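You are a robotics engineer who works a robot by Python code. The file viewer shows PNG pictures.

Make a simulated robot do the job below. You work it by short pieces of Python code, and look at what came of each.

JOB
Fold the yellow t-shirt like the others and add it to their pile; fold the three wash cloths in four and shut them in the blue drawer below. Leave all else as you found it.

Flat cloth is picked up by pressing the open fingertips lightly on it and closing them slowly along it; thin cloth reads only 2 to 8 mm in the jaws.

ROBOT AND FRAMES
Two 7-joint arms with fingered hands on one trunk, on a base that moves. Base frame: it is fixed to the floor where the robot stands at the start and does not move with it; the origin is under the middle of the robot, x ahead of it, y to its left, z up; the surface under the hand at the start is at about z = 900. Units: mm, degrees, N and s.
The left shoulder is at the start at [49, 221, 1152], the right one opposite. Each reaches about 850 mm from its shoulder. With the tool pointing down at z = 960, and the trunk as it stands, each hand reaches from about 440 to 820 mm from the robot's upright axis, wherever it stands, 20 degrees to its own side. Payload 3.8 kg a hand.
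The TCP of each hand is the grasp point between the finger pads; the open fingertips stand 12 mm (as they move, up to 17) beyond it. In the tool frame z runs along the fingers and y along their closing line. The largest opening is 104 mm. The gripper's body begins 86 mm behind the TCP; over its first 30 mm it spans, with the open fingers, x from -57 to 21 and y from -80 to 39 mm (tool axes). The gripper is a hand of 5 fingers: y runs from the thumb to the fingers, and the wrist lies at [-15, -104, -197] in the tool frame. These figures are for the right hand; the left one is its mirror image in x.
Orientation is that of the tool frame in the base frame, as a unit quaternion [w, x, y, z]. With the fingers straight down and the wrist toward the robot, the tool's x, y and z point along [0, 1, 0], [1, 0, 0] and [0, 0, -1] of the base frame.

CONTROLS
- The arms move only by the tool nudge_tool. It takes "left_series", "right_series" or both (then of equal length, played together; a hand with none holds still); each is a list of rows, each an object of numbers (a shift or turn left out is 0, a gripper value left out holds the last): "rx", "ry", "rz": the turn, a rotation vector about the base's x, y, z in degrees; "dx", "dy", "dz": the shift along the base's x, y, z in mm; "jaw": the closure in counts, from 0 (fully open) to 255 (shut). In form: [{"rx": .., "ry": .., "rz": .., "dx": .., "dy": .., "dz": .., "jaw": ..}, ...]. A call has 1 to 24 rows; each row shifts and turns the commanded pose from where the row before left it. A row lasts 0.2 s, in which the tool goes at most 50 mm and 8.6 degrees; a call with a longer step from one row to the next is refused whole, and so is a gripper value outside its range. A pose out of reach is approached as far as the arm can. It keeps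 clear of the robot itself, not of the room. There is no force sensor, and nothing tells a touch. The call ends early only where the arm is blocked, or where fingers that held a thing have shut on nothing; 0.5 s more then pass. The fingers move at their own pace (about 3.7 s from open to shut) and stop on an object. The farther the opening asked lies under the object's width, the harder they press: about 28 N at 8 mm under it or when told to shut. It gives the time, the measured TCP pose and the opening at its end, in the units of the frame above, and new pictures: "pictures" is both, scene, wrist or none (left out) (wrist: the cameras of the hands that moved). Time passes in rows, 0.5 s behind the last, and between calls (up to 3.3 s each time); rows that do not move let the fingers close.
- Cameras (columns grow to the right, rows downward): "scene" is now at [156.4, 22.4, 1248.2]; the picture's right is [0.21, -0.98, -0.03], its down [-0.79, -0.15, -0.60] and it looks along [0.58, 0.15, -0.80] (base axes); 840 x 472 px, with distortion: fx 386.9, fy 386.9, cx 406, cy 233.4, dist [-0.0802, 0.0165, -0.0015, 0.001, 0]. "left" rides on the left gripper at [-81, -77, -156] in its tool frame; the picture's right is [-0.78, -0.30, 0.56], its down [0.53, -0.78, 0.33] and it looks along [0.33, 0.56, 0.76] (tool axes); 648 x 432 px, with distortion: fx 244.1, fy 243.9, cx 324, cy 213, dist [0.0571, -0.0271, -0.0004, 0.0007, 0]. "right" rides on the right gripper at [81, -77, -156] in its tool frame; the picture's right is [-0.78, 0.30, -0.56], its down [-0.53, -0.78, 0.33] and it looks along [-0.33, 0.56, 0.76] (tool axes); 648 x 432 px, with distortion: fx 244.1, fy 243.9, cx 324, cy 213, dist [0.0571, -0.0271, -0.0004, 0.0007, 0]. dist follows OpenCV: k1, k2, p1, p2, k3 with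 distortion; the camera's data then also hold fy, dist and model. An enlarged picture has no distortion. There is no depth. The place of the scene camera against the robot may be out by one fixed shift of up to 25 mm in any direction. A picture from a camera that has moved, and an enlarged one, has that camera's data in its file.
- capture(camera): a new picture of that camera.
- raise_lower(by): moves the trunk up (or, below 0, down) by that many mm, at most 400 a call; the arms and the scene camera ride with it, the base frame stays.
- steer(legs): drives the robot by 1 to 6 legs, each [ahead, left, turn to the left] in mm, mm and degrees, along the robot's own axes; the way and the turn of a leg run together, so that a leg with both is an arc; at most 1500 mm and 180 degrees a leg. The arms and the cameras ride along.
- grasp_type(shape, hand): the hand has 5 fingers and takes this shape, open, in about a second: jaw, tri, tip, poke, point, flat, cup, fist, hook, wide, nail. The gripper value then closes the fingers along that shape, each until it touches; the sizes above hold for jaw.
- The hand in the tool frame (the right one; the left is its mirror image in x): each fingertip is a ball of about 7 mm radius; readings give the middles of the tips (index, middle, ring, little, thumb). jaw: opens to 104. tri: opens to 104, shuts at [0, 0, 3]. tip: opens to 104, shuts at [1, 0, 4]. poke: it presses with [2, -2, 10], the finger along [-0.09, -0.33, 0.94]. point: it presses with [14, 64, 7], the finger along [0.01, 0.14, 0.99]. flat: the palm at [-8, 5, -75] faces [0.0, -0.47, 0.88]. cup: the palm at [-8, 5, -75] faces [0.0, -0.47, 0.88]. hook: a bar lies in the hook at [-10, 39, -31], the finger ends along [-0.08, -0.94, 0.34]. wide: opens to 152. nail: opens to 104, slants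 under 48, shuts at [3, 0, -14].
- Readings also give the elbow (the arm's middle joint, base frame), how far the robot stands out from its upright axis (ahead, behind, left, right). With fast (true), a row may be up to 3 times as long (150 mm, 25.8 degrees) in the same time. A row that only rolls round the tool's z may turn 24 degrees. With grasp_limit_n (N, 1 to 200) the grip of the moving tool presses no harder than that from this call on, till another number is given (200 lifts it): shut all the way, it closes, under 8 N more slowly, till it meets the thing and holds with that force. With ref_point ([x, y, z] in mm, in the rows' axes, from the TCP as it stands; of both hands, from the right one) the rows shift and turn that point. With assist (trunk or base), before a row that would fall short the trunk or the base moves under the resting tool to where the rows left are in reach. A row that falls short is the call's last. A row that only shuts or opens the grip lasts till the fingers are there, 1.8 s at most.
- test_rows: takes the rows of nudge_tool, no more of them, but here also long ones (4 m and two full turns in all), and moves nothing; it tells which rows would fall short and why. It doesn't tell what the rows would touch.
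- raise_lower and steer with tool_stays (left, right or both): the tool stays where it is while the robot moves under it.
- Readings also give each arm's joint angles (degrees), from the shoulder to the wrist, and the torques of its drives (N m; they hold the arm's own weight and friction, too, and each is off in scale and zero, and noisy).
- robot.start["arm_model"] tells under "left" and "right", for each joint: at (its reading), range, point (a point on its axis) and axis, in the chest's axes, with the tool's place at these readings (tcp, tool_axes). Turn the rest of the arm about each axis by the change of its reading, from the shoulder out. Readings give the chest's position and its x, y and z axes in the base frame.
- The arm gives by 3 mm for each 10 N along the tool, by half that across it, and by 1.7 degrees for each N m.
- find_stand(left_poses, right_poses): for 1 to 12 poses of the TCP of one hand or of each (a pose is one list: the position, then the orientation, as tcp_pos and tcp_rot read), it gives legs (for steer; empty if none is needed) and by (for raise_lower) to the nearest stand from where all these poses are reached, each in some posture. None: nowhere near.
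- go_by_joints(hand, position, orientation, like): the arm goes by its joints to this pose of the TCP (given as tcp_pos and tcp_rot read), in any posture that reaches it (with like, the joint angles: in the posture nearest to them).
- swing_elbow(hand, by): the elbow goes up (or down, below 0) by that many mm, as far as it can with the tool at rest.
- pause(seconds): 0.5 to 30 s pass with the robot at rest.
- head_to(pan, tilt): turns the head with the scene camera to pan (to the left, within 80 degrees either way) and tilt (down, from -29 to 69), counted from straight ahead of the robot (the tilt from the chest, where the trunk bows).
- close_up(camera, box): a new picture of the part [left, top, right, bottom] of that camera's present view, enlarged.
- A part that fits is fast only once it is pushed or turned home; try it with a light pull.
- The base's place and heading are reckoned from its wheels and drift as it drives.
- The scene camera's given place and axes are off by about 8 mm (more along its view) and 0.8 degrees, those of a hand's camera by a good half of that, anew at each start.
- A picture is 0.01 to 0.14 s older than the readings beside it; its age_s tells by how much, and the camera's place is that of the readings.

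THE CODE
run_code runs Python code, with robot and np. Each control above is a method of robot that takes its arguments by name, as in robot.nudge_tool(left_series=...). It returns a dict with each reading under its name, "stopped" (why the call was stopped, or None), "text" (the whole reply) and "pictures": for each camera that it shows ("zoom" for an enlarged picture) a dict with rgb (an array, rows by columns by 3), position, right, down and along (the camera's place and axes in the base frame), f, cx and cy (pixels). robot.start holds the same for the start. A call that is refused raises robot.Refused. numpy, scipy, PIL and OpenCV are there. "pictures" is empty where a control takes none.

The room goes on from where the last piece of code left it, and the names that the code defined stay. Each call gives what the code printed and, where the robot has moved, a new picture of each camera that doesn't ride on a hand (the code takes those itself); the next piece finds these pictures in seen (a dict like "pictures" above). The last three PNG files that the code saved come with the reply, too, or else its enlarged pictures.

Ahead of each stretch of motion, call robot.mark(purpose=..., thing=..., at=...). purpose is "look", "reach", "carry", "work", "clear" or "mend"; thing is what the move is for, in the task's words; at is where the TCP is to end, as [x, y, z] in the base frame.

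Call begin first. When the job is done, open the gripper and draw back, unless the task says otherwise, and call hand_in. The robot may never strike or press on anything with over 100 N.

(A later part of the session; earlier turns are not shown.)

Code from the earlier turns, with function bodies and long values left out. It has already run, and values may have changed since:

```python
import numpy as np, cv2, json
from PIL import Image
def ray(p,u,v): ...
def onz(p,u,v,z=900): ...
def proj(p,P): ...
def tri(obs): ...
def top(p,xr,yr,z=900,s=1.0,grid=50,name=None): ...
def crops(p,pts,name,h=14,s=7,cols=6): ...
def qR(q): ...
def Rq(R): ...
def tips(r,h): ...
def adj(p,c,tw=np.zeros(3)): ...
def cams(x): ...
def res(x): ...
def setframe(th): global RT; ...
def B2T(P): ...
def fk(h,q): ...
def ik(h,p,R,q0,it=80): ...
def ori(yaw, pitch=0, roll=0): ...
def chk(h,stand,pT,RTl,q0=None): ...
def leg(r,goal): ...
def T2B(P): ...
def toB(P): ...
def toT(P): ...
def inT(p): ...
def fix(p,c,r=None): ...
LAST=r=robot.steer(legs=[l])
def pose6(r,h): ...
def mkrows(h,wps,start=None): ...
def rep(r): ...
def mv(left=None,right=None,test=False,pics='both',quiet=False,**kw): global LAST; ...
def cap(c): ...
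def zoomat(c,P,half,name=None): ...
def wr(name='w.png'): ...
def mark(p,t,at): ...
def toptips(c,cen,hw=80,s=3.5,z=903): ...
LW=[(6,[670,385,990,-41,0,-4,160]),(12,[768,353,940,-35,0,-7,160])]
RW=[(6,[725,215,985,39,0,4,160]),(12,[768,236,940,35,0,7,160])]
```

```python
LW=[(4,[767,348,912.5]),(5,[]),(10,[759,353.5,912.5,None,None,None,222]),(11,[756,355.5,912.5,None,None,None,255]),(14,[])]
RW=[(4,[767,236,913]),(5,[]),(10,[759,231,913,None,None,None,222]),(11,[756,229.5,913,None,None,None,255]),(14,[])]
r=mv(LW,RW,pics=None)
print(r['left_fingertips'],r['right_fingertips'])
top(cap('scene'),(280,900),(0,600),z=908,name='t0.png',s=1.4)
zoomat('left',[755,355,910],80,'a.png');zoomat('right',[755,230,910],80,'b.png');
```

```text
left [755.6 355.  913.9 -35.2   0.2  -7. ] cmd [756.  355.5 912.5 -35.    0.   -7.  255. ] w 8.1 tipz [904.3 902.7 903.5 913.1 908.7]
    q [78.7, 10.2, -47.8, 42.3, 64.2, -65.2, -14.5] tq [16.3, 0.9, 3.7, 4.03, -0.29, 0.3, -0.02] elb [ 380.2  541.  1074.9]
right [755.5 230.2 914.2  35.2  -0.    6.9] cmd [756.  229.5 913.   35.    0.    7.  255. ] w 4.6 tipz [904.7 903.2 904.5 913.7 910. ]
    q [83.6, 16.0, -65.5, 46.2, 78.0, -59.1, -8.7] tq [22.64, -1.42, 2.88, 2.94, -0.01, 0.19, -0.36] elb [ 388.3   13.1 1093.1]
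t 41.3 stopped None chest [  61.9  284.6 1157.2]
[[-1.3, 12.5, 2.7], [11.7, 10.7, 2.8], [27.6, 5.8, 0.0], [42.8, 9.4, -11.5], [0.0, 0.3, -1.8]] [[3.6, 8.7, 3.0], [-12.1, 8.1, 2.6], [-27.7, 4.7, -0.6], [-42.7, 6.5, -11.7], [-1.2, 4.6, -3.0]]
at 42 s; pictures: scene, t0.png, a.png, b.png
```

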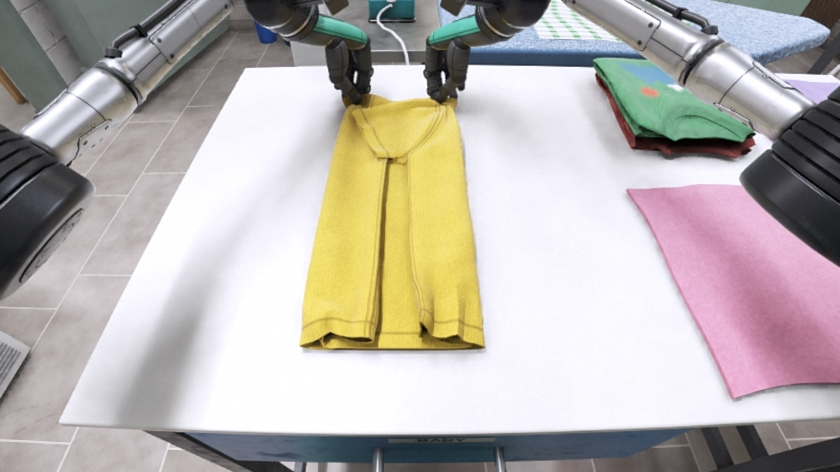

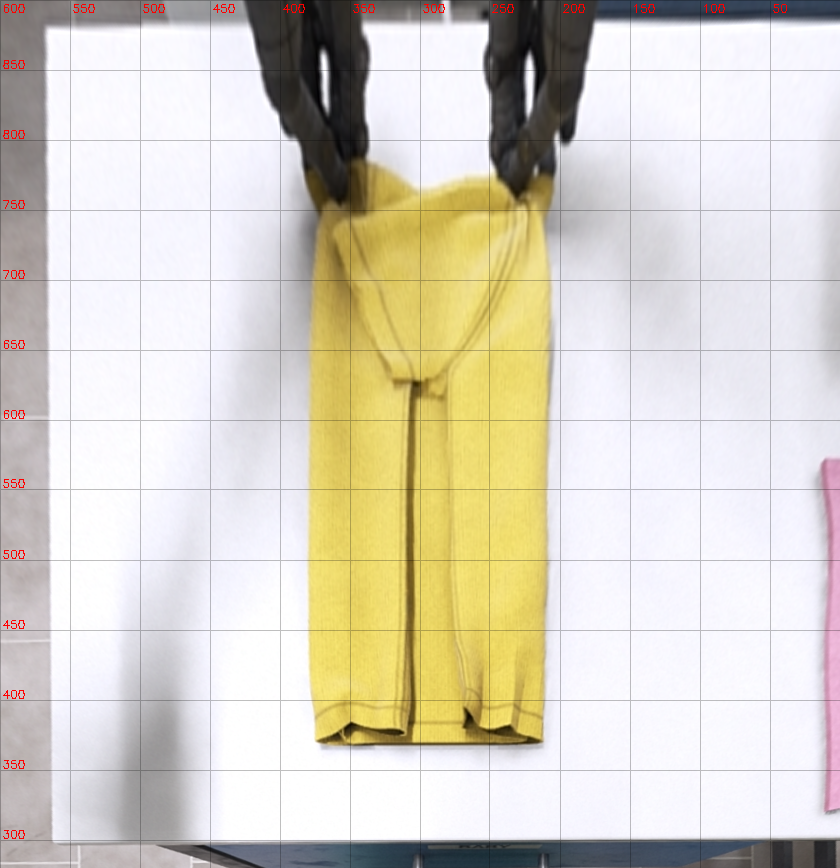

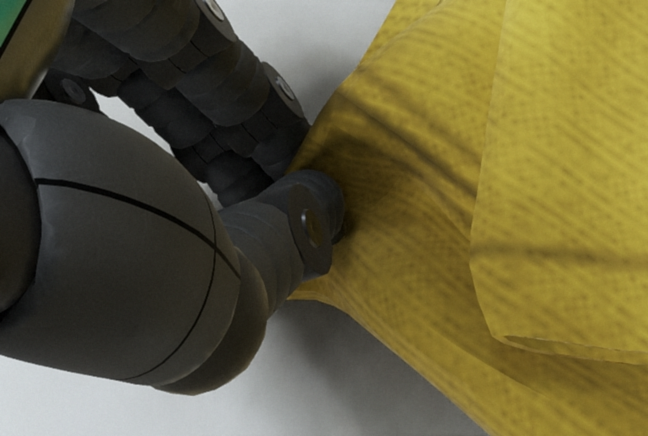

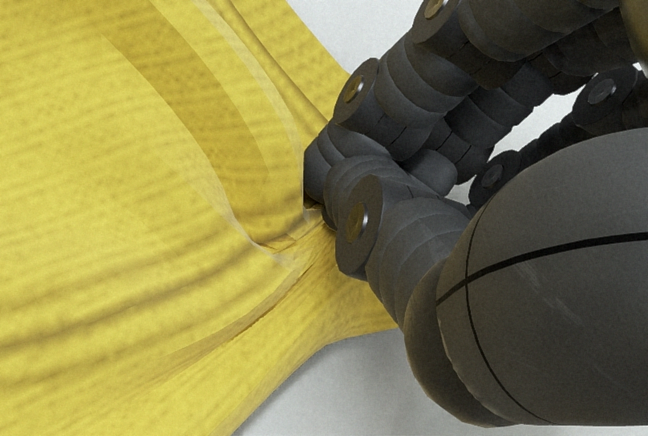

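```python
mark('work','yellow t-shirt',[405,355,945])
LW=[(3,[746,355.5,945,-35,-2,-7]),(7,[690,355.5,990,-35,-6,-7]),(12,[590,355.5,1003,-35,-10,-7])]
RW=[(3,[746,229.5,945,35,-2,7]),(7,[690,229.5,990,35,-6,7]),(12,[590,229.5,1003,35,-10,7])]
r=mv(LW,RW,pics=None)
wr();zoomat('scene',[600,290,950],150,'a.png');
```

```text
left [ 590.2  356.  1002.9  -34.8   -9.7   -7. ] cmd [ 590.   355.5 1003.   -35.   -10.    -7.   255. ] w 4.3 tipz [ 992.9  992.6  993.1 1003.6  997.5]
    q [62.6, 40.8, -43.6, 110.2, 62.4, -71.0, 19.3] tq [13.57, 0.69, 7.77, 3.11, 0.01, 0.95, 0.02] elb [ 299.9  684.7 1034.1]
right [ 589.8  230.  1002.9   34.8  -10.     7.2] cmd [ 590.   229.5 1003.    35.   -10.     7.   255. ] w 2.7 tipz [ 992.8  992.1  992.8 1004.   998.1]
    q [78.5, 49.4, -63.6, 111.5, 68.3, -59.5, 28.1] tq [18.92, -1.81, 5.61, 1.93, 0.07, 0.73, -0.33] elb [ 311.1 -137.6 1095.1]
t 44.7 stopped None chest [  62.9  284.2 1156.9]
at 46 s; pictures: scene, w.png, a.png
```

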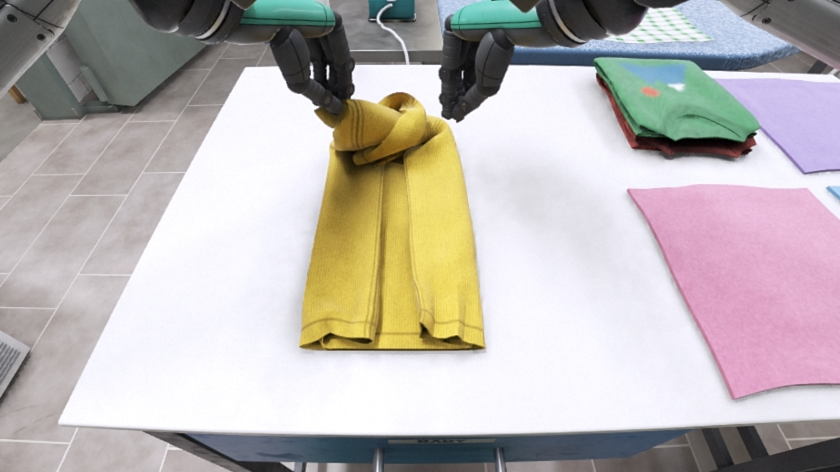

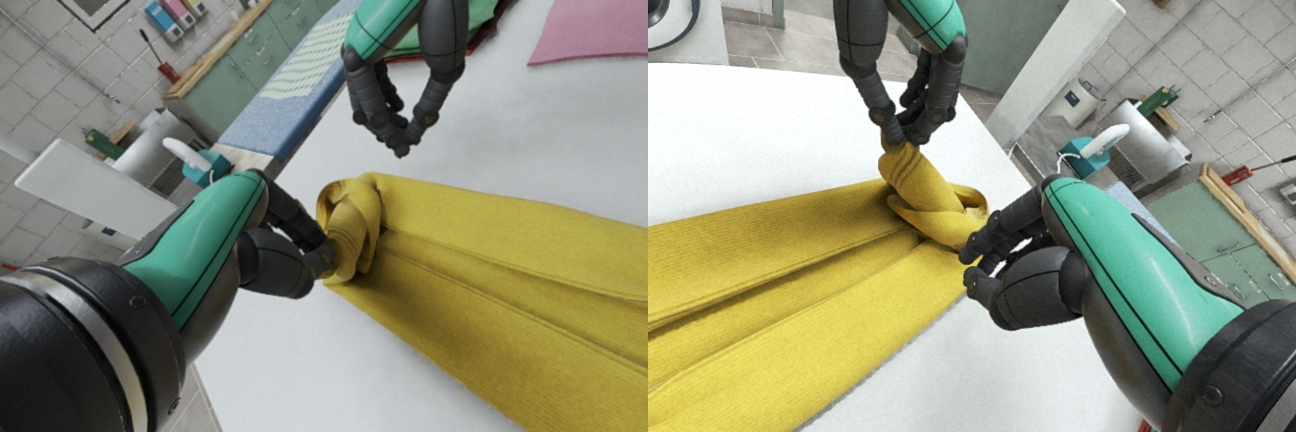

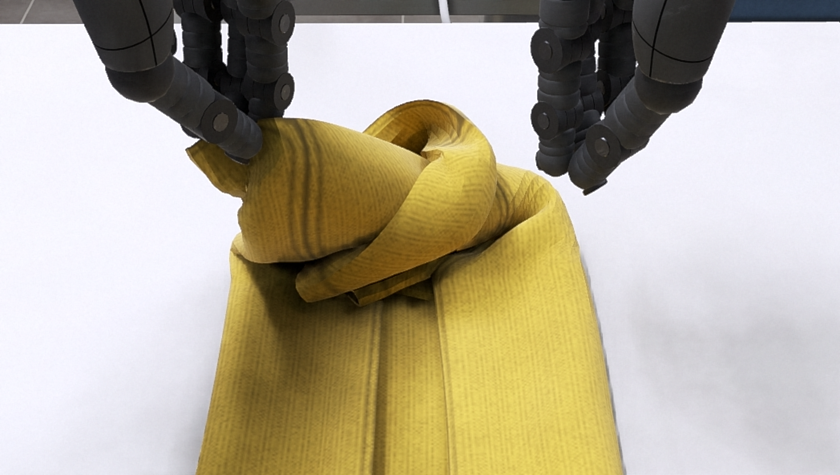

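```python
mark('mend','yellow t-shirt',[757,358,920])
LW=[(5,[680,357,1000,-35,-6,-7]),(9,[740,358,960,-35,-2,-7]),(13,[757,358,922,-35,0,-7])]
RW=[(5,[660,195,1010,35,-6,7,190]),(13,[735,195,990,35,0,7,120])]
r=mv(LW,RW,pics=None)
wr();zoomat('scene',[700,290,910],110,'a.png');top(cap('scene'),(280,900),(0,600),z=908,name='t0.png',s=1.4);
```

```text
left [757.8 357.8 921.5 -34.8  -0.   -7. ] cmd [757. 358. 922. -35.   0.  -7. 255.] w 2.2 tipz [910.7 910.7 911.3 920.8 916.1]
    q [79.3, 11.1, -48.8, 43.3, 65.2, -65.2, -13.6] tq [17.82, -0.05, 4.68, 5.67, 0.28, 0.84, 0.09] elb [ 379.6  545.  1079.1]
right [735.5 196.5 989.3  34.8  -0.1   7.3] cmd [735. 195. 990.  35.   0.   7. 120.] w 54.0 tipz [978.8 976.9 979.5 990.  978.7]
    q [87.9, 25.6, -64.5, 59.3, 80.3, -66.6, -2.9] tq [24.82, -1.8, 4.36, 3.76, 0.24, 0.79, -0.23] elb [ 379.9  -34.1 1118.1]
t 49.2 stopped None chest [  62.8  284.4 1157.3]
at 50 s; pictures: scene, w.png, a.png, t0.png
```

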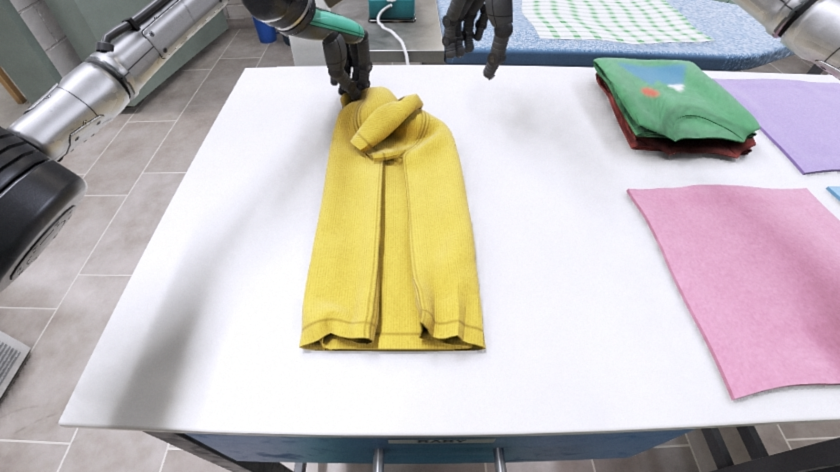

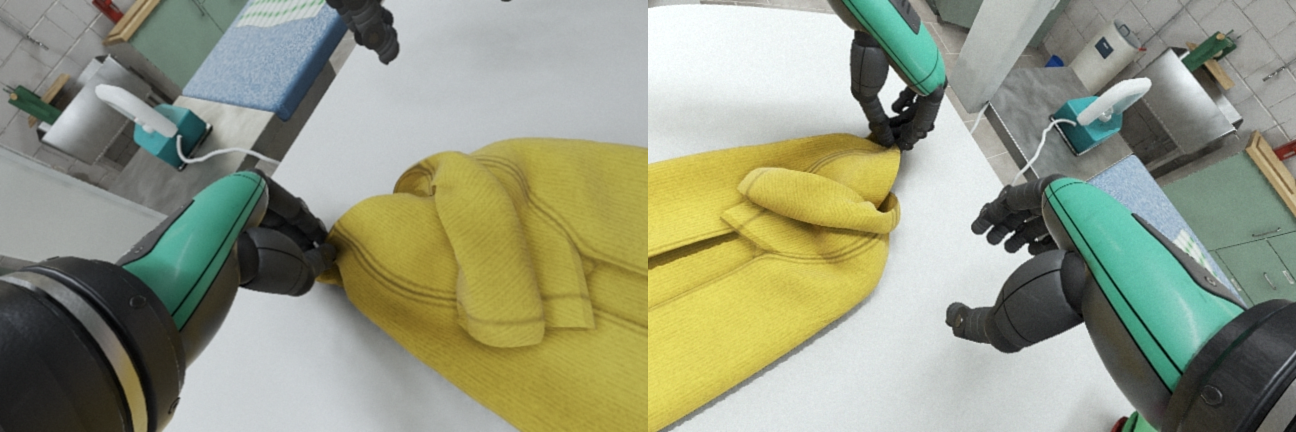

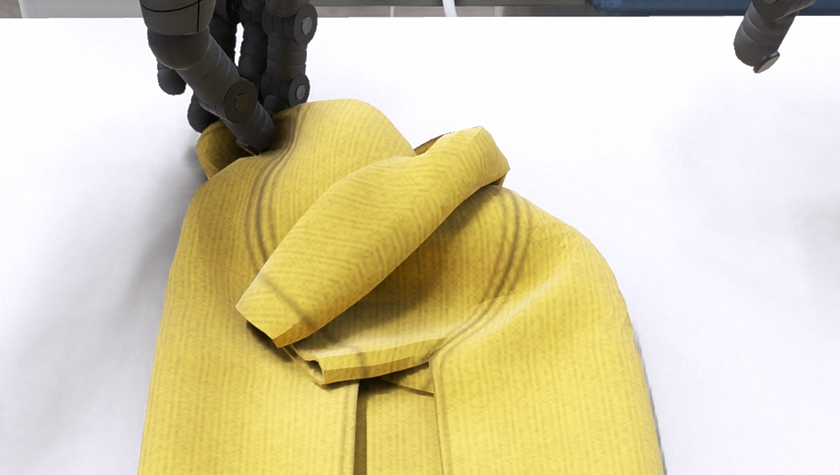

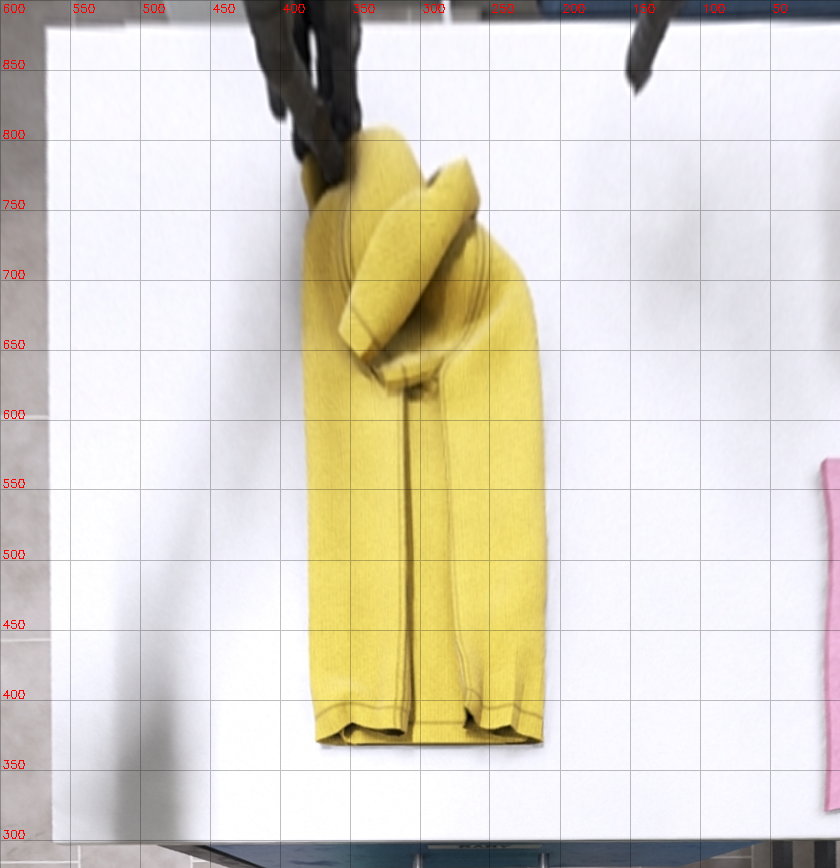

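```python
ZA=zoomat('right',[730,280,915],90,'a.png');ZB=zoomat('left',[730,290,915],110,'b.png');ZC=zoomat('scene',[730,290,915],70,'c.png')
```

```text
at 50 s; pictures: a.png, b.png, c.png
```

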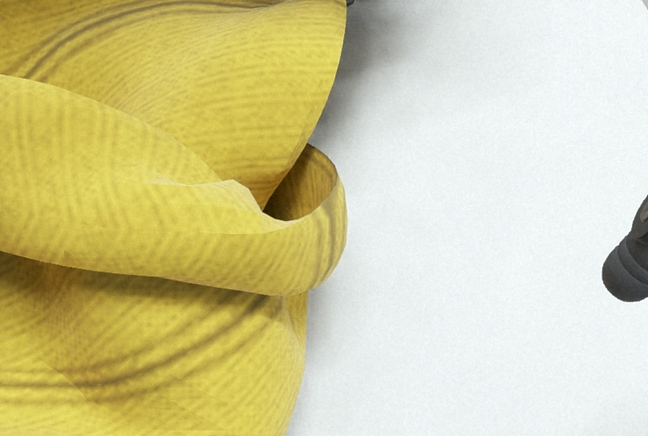

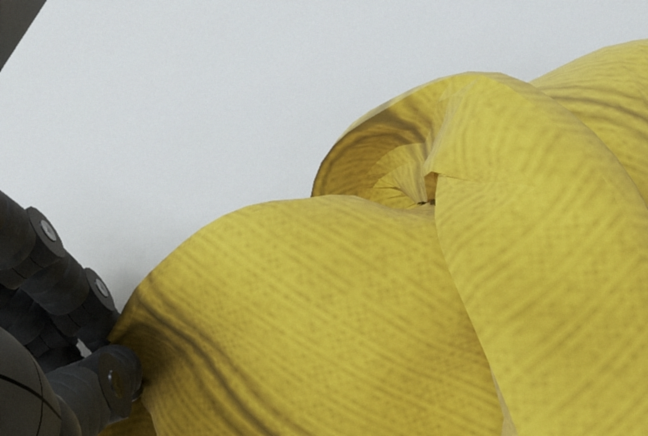

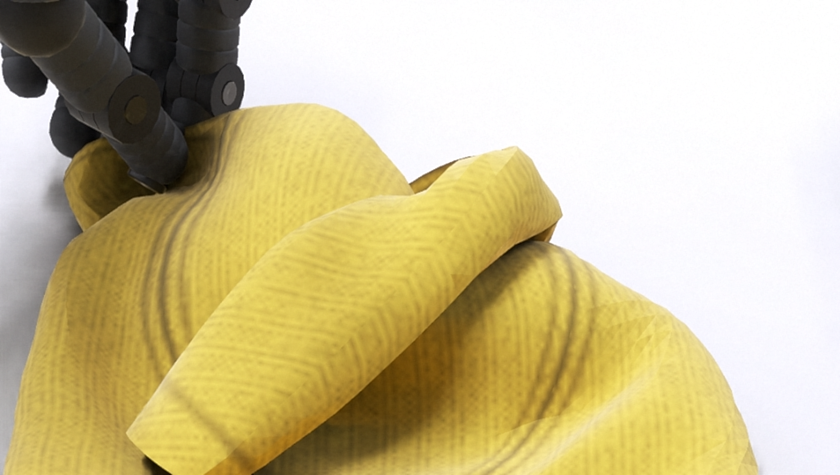

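```python
def epi(pa,uv,pb,zs=(905,915,925,935,945,955)):
    return [(z,onz(pa,*uv,z)[:2],proj(pb,onz(pa,*uv,z)).round()) for z in zs]
for uv in [(338,180),(308,143),(245,182),(285,222),(300,293)]:
    print('ZA',uv)
    for z in (905,915,925,935,945,955):
        P=onz(ZA,*uv,z);print('   ',P,'left',proj(ZB,P).round(),'scene',proj(ZC,P).round())
print(tri([(ZA,245,182),(ZB,428,172)]))
top(cap('right'),(600,860),(150,420),z=915,s=3,grid=20,name='a.png');
```

```text
ZA (338, 180)
    [744.  293.2 905. ] left [288. 228.] scene [415. 248.]
    [739.8 289.8 915. ] left [298. 207.] scene [428. 222.]
    [735.6 286.3 925. ] left [309. 183.] scene [441. 194.]
    [731.4 282.9 935. ] left [321. 157.] scene [455. 166.]
    [727.1 279.4 945. ] left [335. 128.] scene [470. 137.]
    [722.9 276.  955. ] left [350.  96.] scene [485. 106.]
ZA (308, 143)
    [741.4 307.4 905. ] left [272. 273.] scene [358. 254.]
    [737.3 303.4 915. ] left [282. 251.] scene [373. 227.]
    [733.2 299.4 925. ] left [293. 228.] scene [388. 200.]
    [729.1 295.3 935. ] left [305. 202.] scene [403. 171.]
    [725.  291.3 945. ] left [319. 173.] scene [419. 141.]
    [720.8 287.3 955. ] left [334. 140.] scene [436. 111.]
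ZA (245, 182)
    [719.2 302.  905. ] left [353. 286.] scene [377. 305.]
    [716.  298.2 915. ] left [364. 263.] scene [392. 276.]
    [712.8 294.4 925. ] left [377. 239.] scene [407. 247.]
    [709.6 290.6 935. ] left [391. 211.] scene [422. 216.]
    [706.4 286.8 945. ] left [406. 180.] scene [438. 185.]
    [703.2 283.  955. ] left [423. 145.] scene [454. 152.]
ZA (285, 222)
    [723.8 286.7 905. ] left [364. 232.] scene [440. 294.]
    [720.4 283.5 915. ] left [375. 210.] scene [453. 266.]
    [717.  280.3 925. ] left [388. 185.] scene [466. 237.]
    [713.6 277.1 935. ] left [401. 158.] scene [480. 207.]
    [710.2 273.9 945. ] left [416. 127.] scene [494. 176.]
    [706.8 270.7 955. ] left [433.  92.] scene [509. 143.]
ZA (300, 293)
    [717.9 265.7 905. ] left [421. 174.] scene [525. 308.]
    [714.8 263.4 915. ] left [432. 152.] scene [536. 279.]
    [711.6 261.1 925. ] left [445. 126.] scene [547. 250.]
    [708.4 258.7 935. ] left [459.  98.] scene [559. 219.]
    [705.3 256.4 945. ] left [475.  67.] scene [571. 187.]
    [702.1 254.1 955. ] left [493.  31.] scene [584. 154.]
(array([703.5, 285.1, 948.8]), [1.6, 1.6])
at 50 s; pictures: a.png
```

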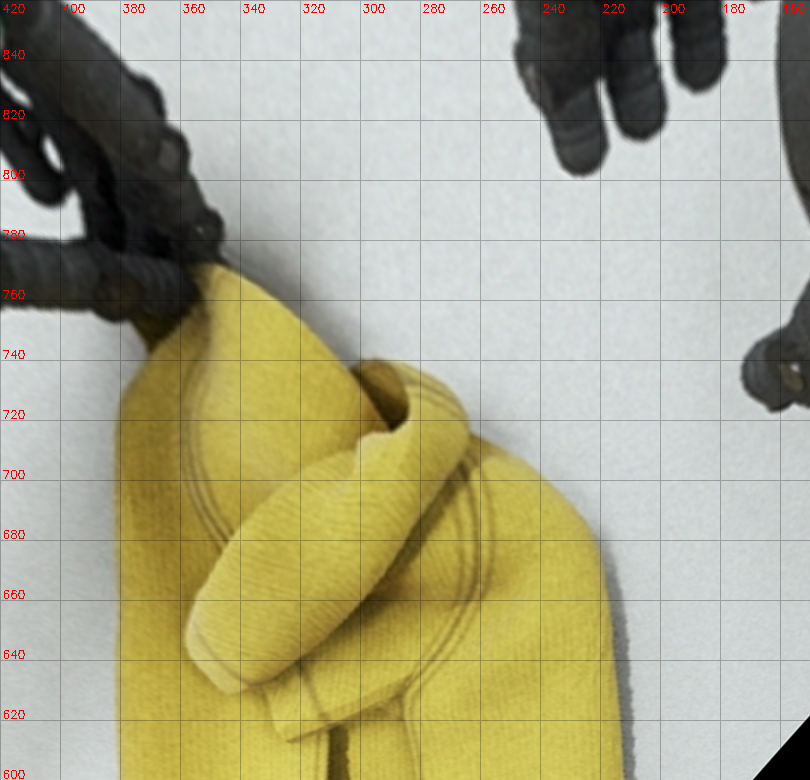

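```python
mark('mend','yellow t-shirt',[718,274,939])
LW=[(8,[757,362,926,-58,-20,-3])]
RW=[(5,[724,240,985,44,0,6,145]),(9,[719,272,965,50,0,5,150]),(12,[718,274,939,50,0,5,150])]
mv(LW,RW,test=True)
```

```text
left_series max step 1.0380780317490588 5.564675192677467
right_series max step 12.253493338636128 2.3769284802029698
every row is in reach
left fingertips at the last pose, as now bent (base frame): [[837.0, 46.0, 926.0], [850.0, 56.0, 925.0], [864.0, 61.0, 926.0], [879.0, 66.0, 937.0], [835.0, 59.0, 928.0]]
right fingertips at the last pose, as now bent (base frame): [[796.0, 14.0, 935.0], [804.0, 0.0, 934.0], [813.0, -15.0, 936.0], [822.0, -27.0, 948.0], [738.0, -24.0, 936.0]]
at 50 s; pictures: scene
```

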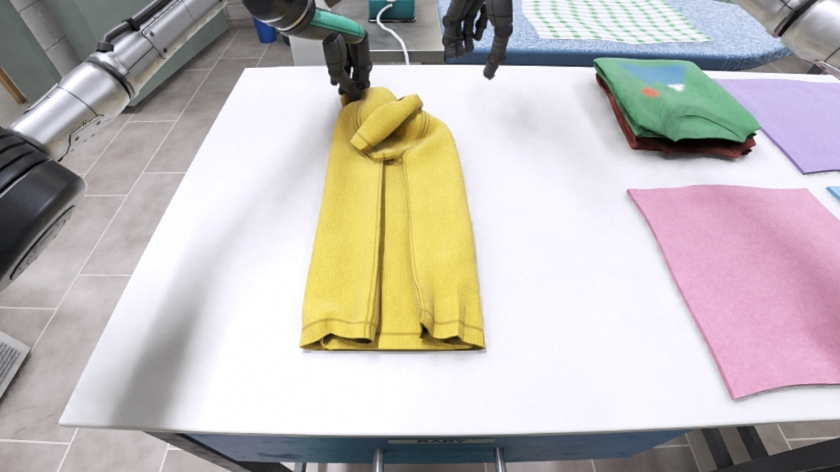

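```python
r=mv(LW,RW,pics=None)
zoomat('right',[718,274,930],80,'a.png');zoomat('left',[730,300,930],110,'b.png');zoomat('scene',[730,290,925],70,'c.png');
```

```text
left [758.  362.7 925.9 -58.1 -19.9  -2.9] cmd [757. 362. 926. -58. -20.  -3. 255.] w 2.2 tipz [919.6 917.8 918.6 929.3 920.7]
    q [71.9, 14.1, -36.0, 43.6, 84.0, -62.7, -54.0] tq [18.03, -0.23, 4.54, 6.12, 0.84, 0.67, 0.06] elb [ 366.5  564.8 1047.9]
right [718.4 274.5 938.4  50.   -0.    5.1] cmd [718. 274. 939.  50.   0.   5. 150.] w 42.4 tipz [928.  926.3 929.3 940.3 928.4]
    q [84.8, 15.9, -66.2, 53.2, 82.9, -63.8, -16.8] tq [25.48, -2.04, 3.85, 3.94, 0.39, 0.64, -0.24] elb [ 390.1   14.2 1099.1]
t 52.4 stopped None chest [  62.9  284.5 1157.1]
at 52 s; pictures: scene, a.png, b.png, c.png
```

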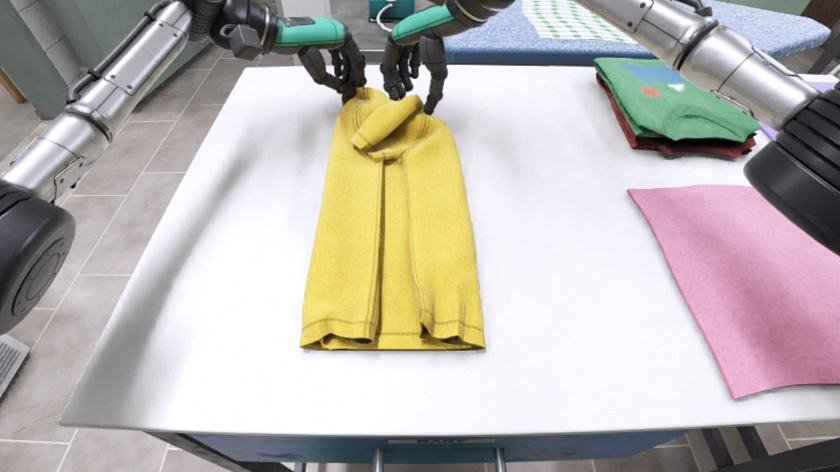

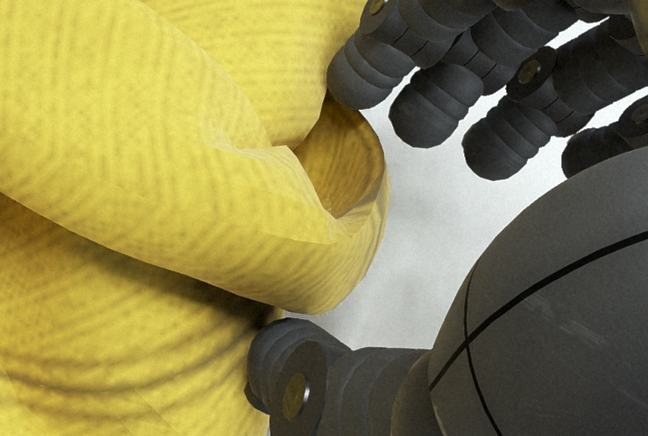

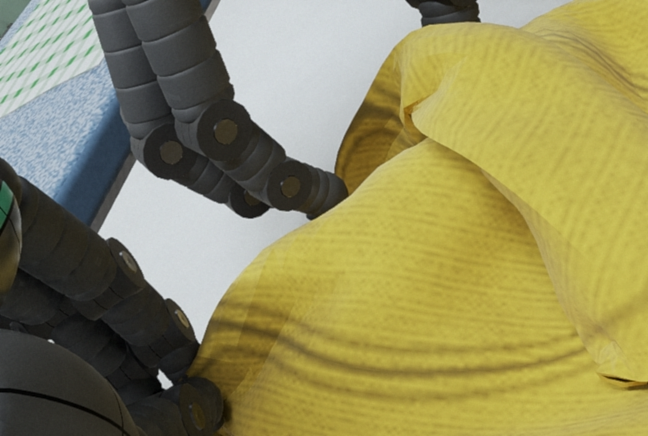

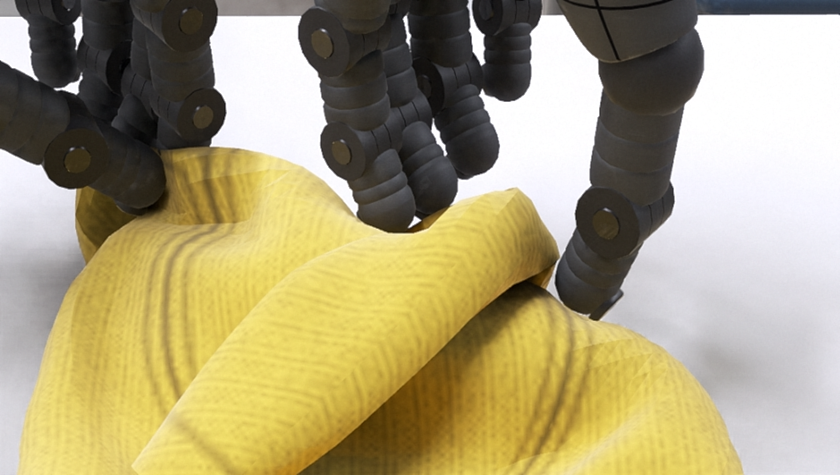

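```python
r=mv(right=[(6,[721,278,934,None,None,None,222]),(7,[721,278,934,None,None,None,255]),(10,[])],pics=None)
print(r['right_fingertips'])
zoomat('right',[718,274,930],80,'a.png');zoomat('left',[730,300,930],110,'b.png');zoomat('scene',[730,290,925],70,'c.png');
```

```text
left [758.  362.7 925.9 -58.1 -19.9  -2.9] cmd [757. 362. 926. -58. -20.  -3. 255.] w 2.2 tipz [919.6 917.8 918.6 929.3 920.7]
    q [71.9, 14.1, -36.0, 43.6, 84.0, -62.7, -54.0] tq [18.16, -0.17, 4.54, 6.55, 0.82, 0.63, 0.05] elb [ 366.5  564.8 1047.9]
right [720.8 279.  932.9  49.9  -0.    5.1] cmd [721. 278. 934.  50.   0.   5. 255.] w 3.0 tipz [922.8 922.5 923.2 935.1 927. ]
    q [84.7, 14.6, -66.3, 51.3, 82.8, -63.2, -17.5] tq [25.44, -2.44, 4.08, 3.92, 0.44, 0.6, -0.21] elb [ 390.7   20.7 1098. ]
t 55.3 stopped None chest [  62.8  284.4 1157.1]
[[10.3, 9.4, 4.0], [-11.3, 9.5, 2.4], [-27.4, 4.8, 0.3], [-41.6, 6.0, -12.9], [0.9, 0.8, -1.0]]
at 57 s; pictures: scene, a.png, b.png, c.png
```

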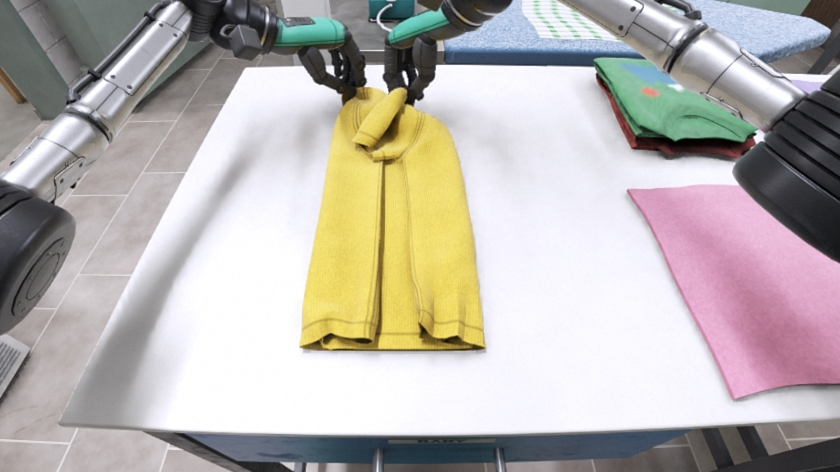

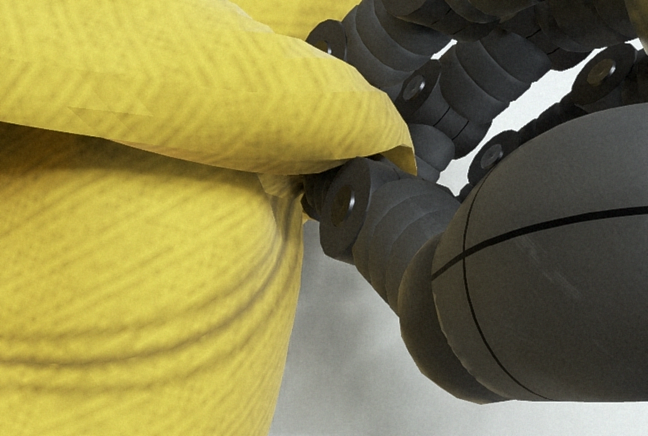

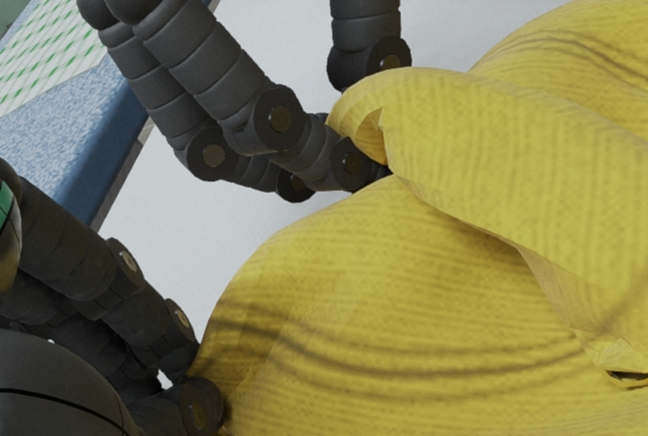

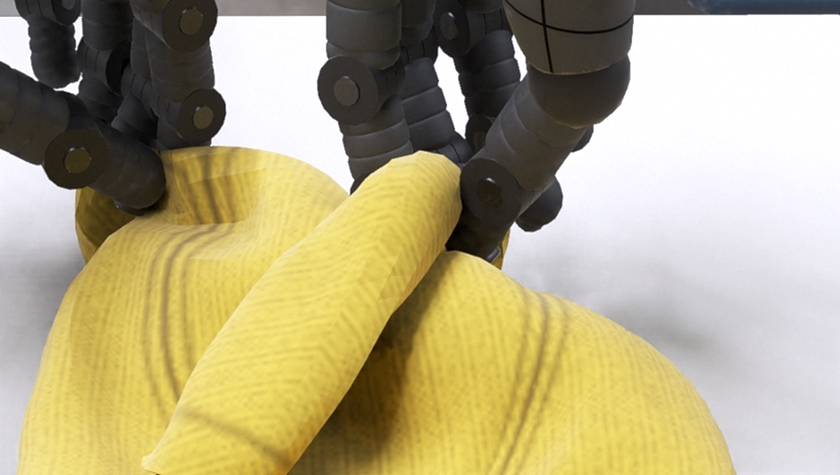

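```python
mark('mend','yellow t-shirt',[757,232,990])
LW=[(5,[752,362,960,-52,-15,-3]),(11,[745,362,990,-45,-10,-3])]
RW=[(5,[738,258,968,48,-4,4]),(11,[752,232,992,45,-10,3])]
r=mv(LW,RW,pics=None)
wr();zoomat('scene',[730,290,960],90,'c.png');zoomat('right',[740,270,950],130,'a.png');
```

```text
left [745.8 362.4 990.1 -45.   -9.8  -2.9] cmd [745. 362. 990. -45. -10.  -3. 255.] w 2.2 tipz [981.4 981.  982.3 993.1 983.9]
    q [77.7, 19.3, -45.2, 59.0, 71.0, -66.1, -20.5] tq [17.53, 0.0, 5.91, 5.12, 0.43, 0.87, 0.04] elb [ 369.7  586.4 1074.9]
right [752.3 232.8 991.3  44.9 -10.1   3.2] cmd [752. 232. 992.  45. -10.   3. 255.] w 2.4 tipz [982.6 983.  982.9 995.7 986. ]
    q [84.7, 22.9, -60.9, 58.3, 82.1, -58.3, -16.4] tq [24.57, -1.82, 4.61, 4.26, 0.32, 0.87, -0.18] elb [ 381.4  -21.6 1102.8]
t 60.0 stopped None chest [  62.7  284.4 1157.3]
at 60 s; pictures: scene, w.png, c.png, a.png
```

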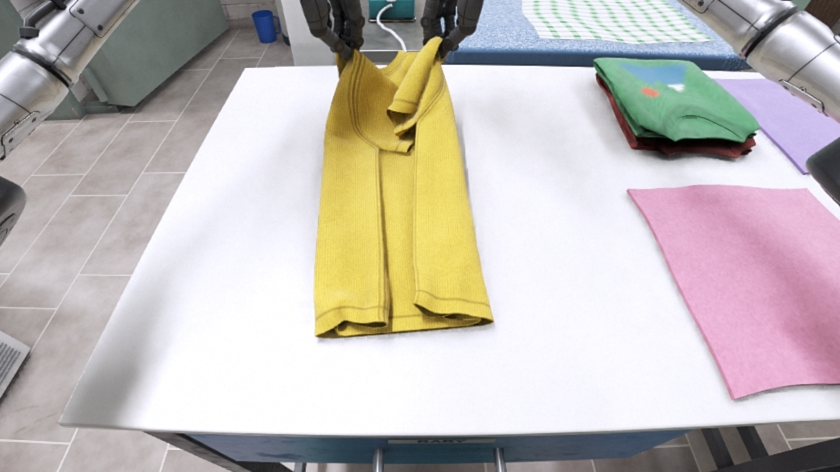

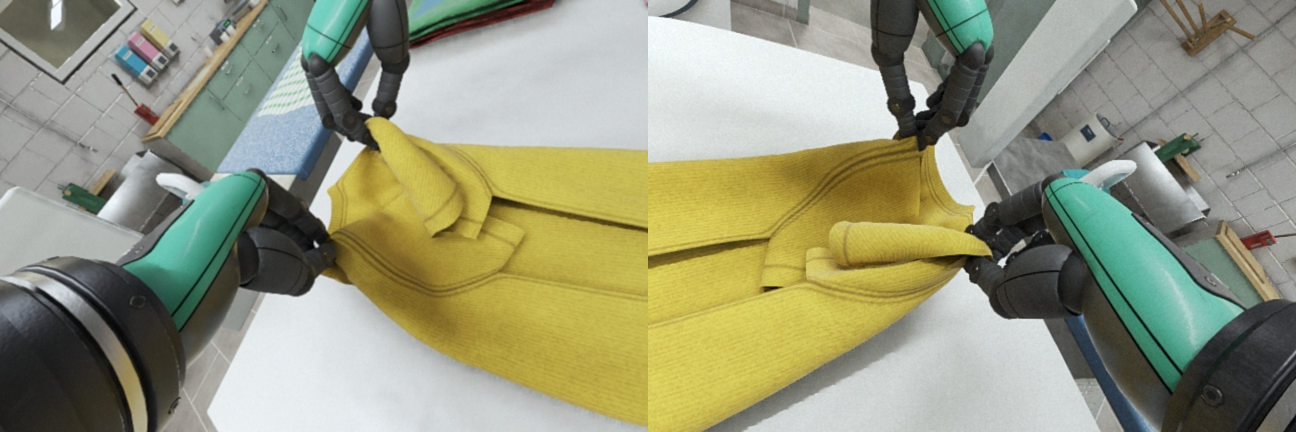

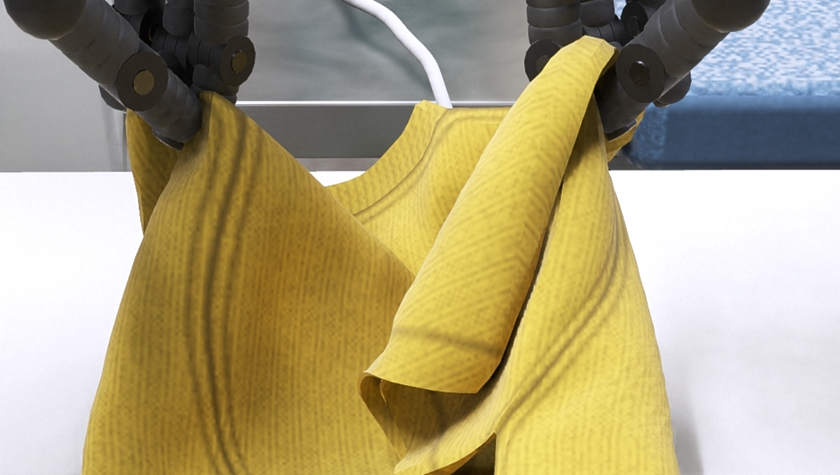

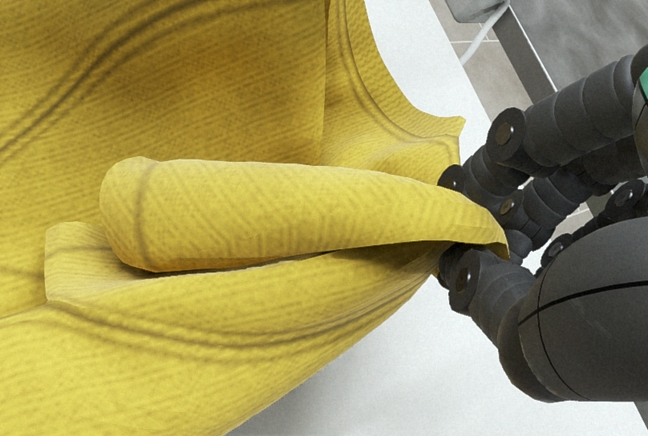

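```python
mark('mend','yellow t-shirt',[770,240,935])
LW=[(4,[762,357,960,-45,-8,-3]),(8,[772,353,934,-45,-6,-3]),(11,[770,356,936,-45,-6,-3,205]),(14,[766,360,945,-45,-6,-3,170]),(20,[690,400,1010,-45,-4,-3,150])]
RW=[(4,[763,236,962,45,-8,3]),(8,[769,240,937,45,-6,3]),(11,[769,240,939,45,-6,3,205]),(14,[767,238,950,45,-6,3,170]),(20,[700,190,1015,45,-4,3,150])]
r=mv(LW,RW,pics=None)
wr();zoomat('scene',[730,290,915],90,'c.png');top(cap('scene'),(280,900),(0,600),z=908,name='t0.png',s=1.4);
```

```text
left [ 689.8  400.1 1009.5  -44.9   -4.1   -3.3] cmd [ 690.  400. 1010.  -45.   -4.   -3.  150.] w 41.6 tipz [1000.8 1000.1 1003.1 1013.9  996.7]
    q [75.8, 29.1, -44.9, 75.2, 72.4, -75.9, -12.2] tq [16.77, 0.21, 7.08, 4.0, 0.39, 0.78, 0.05] elb [ 351.2  633.7 1072. ]
right [ 700.1  190.4 1014.5   44.8   -4.1    3.2] cmd [ 700.  190. 1015.   45.   -4.    3.  150.] w 42.1 tipz [1005.8 1004.4 1008.4 1019.5 1002.3]
    q [86.4, 34.0, -62.5, 73.7, 83.6, -66.8, -8.5] tq [22.89, -2.13, 5.24, 2.81, 0.38, 0.66, -0.3] elb [ 362.3  -73.5 1113.9]
t 64.9 stopped None chest [  62.8  284.4 1156.8]
at 65 s; pictures: scene, w.png, c.png, t0.png
```

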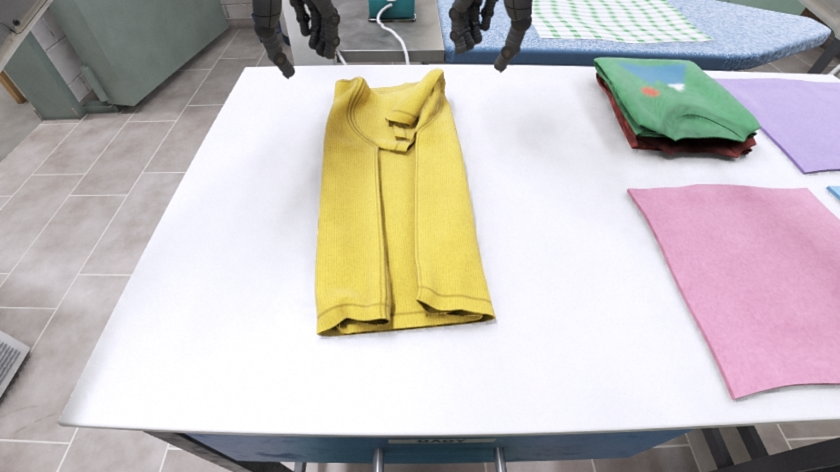

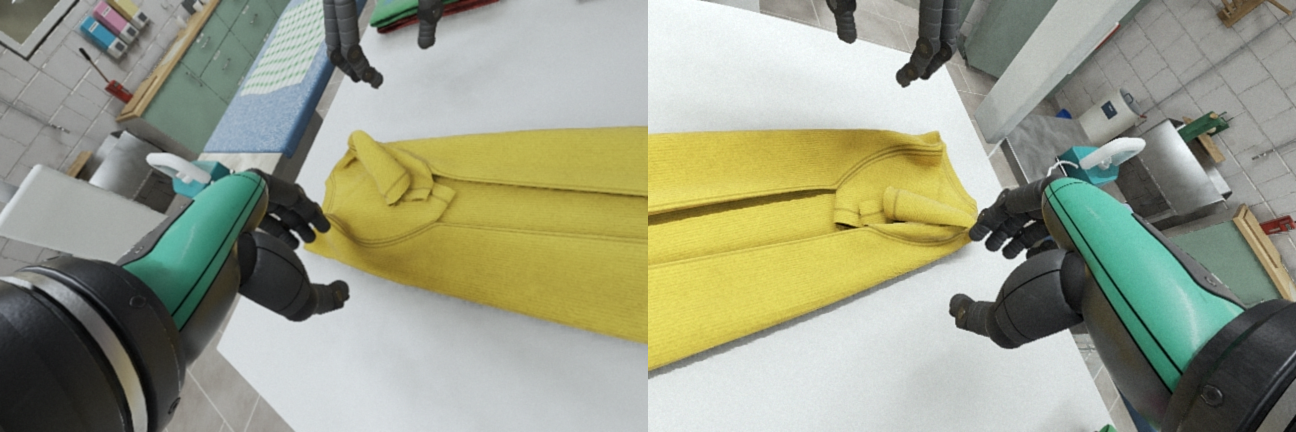

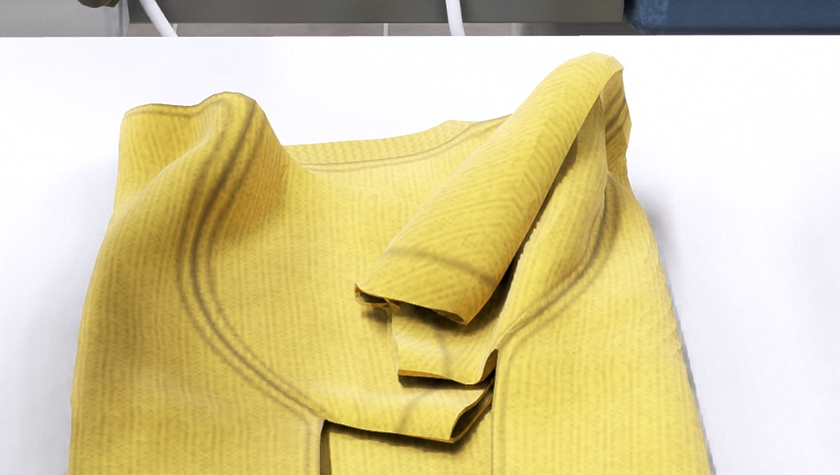

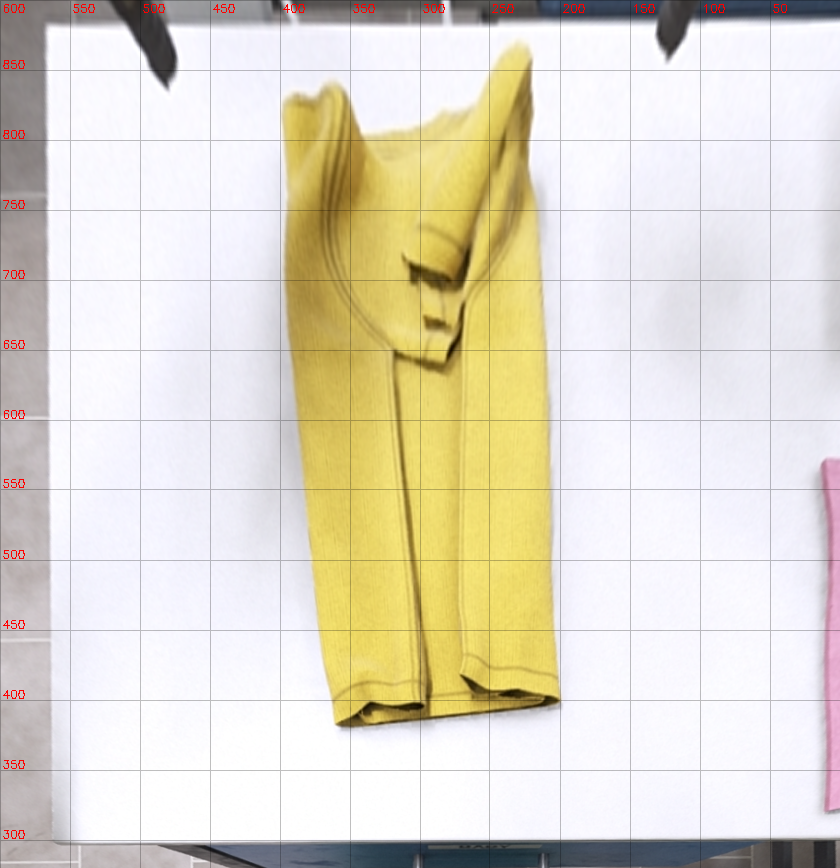

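```python
ZA=zoomat('right',[730,280,915],80,'a.png');ZB=zoomat('left',[730,280,915],80,'b.png');ZC=zoomat('scene',[730,290,915],90)
for uv in [(467,322),(357,290),(600,55),(232,93),(490,382)]:
    print(uv)
    for z in (910,920,930,940,950):
        P=onz(ZC,*uv,z);print('   ',P,'right',proj(ZA,P).round(),'left',proj(ZB,P).round())
```

```text
(467, 322)
    [695.1 276.8 910. ] right [207. 256.] left [441. 229.]
    [680.5 276.9 920. ] right [164. 250.] left [479. 216.]
    [665.9 277.  930. ] right [115. 243.] left [523. 202.]
    [651.2 277.1 940. ] right [ 59. 236.] left [573. 186.]
    [636.6 277.2 950. ] right [ -6. 227.] left [629. 167.]
(357, 290)
    [712.2 311.2 910. ] right [227. 141.] left [352. 322.]
    [697.  310.2 920. ] right [187. 132.] left [388. 311.]
    [681.8 309.2 930. ] right [142. 122.] left [429. 300.]
    [666.7 308.2 940. ] right [ 91. 111.] left [475. 287.]
    [651.5 307.3 950. ] right [32. 98.] left [528. 272.]
(600, 55)
    [863.  227.4 910. ] right [680. 298.] left [93. 91.]
    [843.1 229.1 920. ] right [659. 295.] left [115.  79.]
    [823.1 230.7 930. ] right [636. 291.] left [139.  67.]
    [803.2 232.4 940. ] right [609. 287.] left [165.  52.]
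    [783.3 234.  950. ] right [579. 282.] left [195.  36.]
(232, 93)
    [835.  360.6 910. ] right [491.  -3.] left [  8. 390.]
    [815.9 358.1 920. ] right [466. -13.] left [ 31. 383.]
    [796.9 355.5 930. ] right [439. -24.] left [ 56. 376.]
    [777.8 353.  940. ] right [408. -36.] left [ 85. 367.]
    [758.8 350.4 950. ] right [373. -50.] left [117. 357.]
(490, 382)
    [664.8 270.1 910. ] right [101. 300.] left [550. 218.]
    [651.2 270.4 920. ] right [ 51. 295.] left [595. 204.]
    [637.5 270.7 930. ] right [ -6. 289.] left [645. 189.]
    [623.8 271.  940. ] right [-72. 283.] left [701. 171.]
    [610.2 271.3 950. ] right [-149.  275.] left [767. 151.]
at 65 s; pictures: a.png, b.png
```

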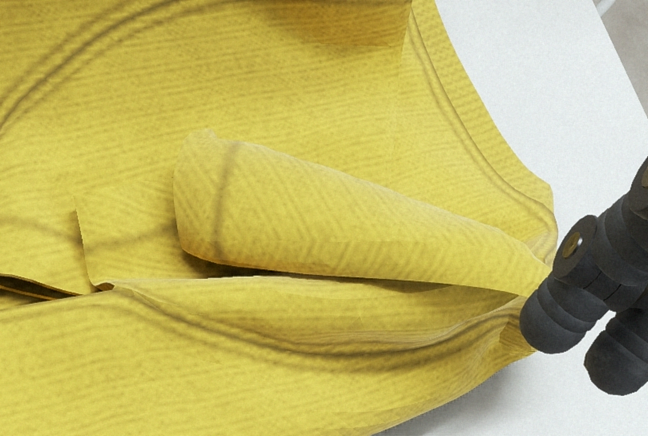

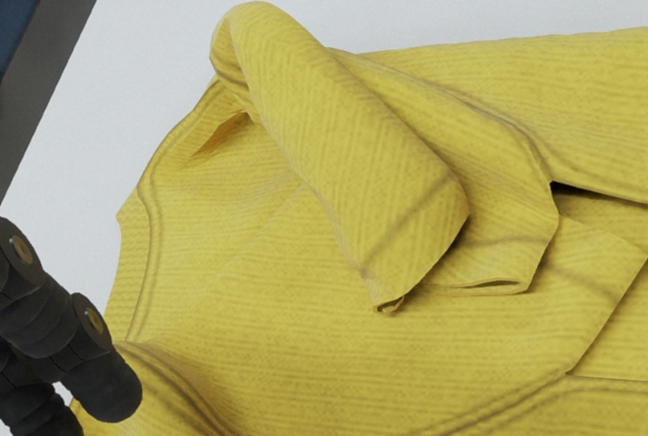

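```python
mark('mend','yellow t-shirt',[700,304,926])
LW=[(6,[700,330,975,-82,-2,5,185]),(11,[700,304,926,-95,0,8,196])]
mv(LW,test=True)
r=mv(LW,pics=None)
zoomat('left',[700,304,920],70,'a.png');zoomat('right',[710,300,920],80,'b.png');zoomat('scene',[720,300,920],70,'c.png');
```

```text
left_series max step 17.670381801194903 8.514168720433016
every row is in reach
left fingertips at the last pose, as now bent (base frame): [[745.0, 3.0, 921.0], [761.0, -3.0, 924.0], [774.0, -11.0, 930.0], [786.0, -19.0, 944.0], [776.0, 52.0, 923.0]]
left [700.4 304.3 926.5 -95.1   0.3   7.9] cmd [700. 304. 926. -95.   0.   8. 196.] w 24.3 tipz [915.1 916.7 923.4 937.7 916.9]
    q [82.2, 4.7, -48.7, 37.2, 81.5, -81.3, -75.3] tq [17.75, -0.75, 4.03, 5.36, 0.71, 0.42, 0.16] elb [ 386.1  512.2 1092. ]
right [ 700.5  190.6 1014.3   44.8   -4.1    3.2] cmd [ 700.  190. 1015.   45.   -4.    3.  150.] w 42.1 tipz [1005.6 1004.2 1008.2 1019.3 1002.1]
    q [86.4, 33.9, -62.5, 73.6, 83.6, -66.9, -8.6] tq [23.03, -1.83, 5.19, 3.23, 0.4, 0.75, -0.27] elb [ 362.3  -73.5 1113.9]
t 67.6 stopped None chest [  62.9  284.2 1156.8]
at 68 s; pictures: scene, a.png, b.png, c.png
```

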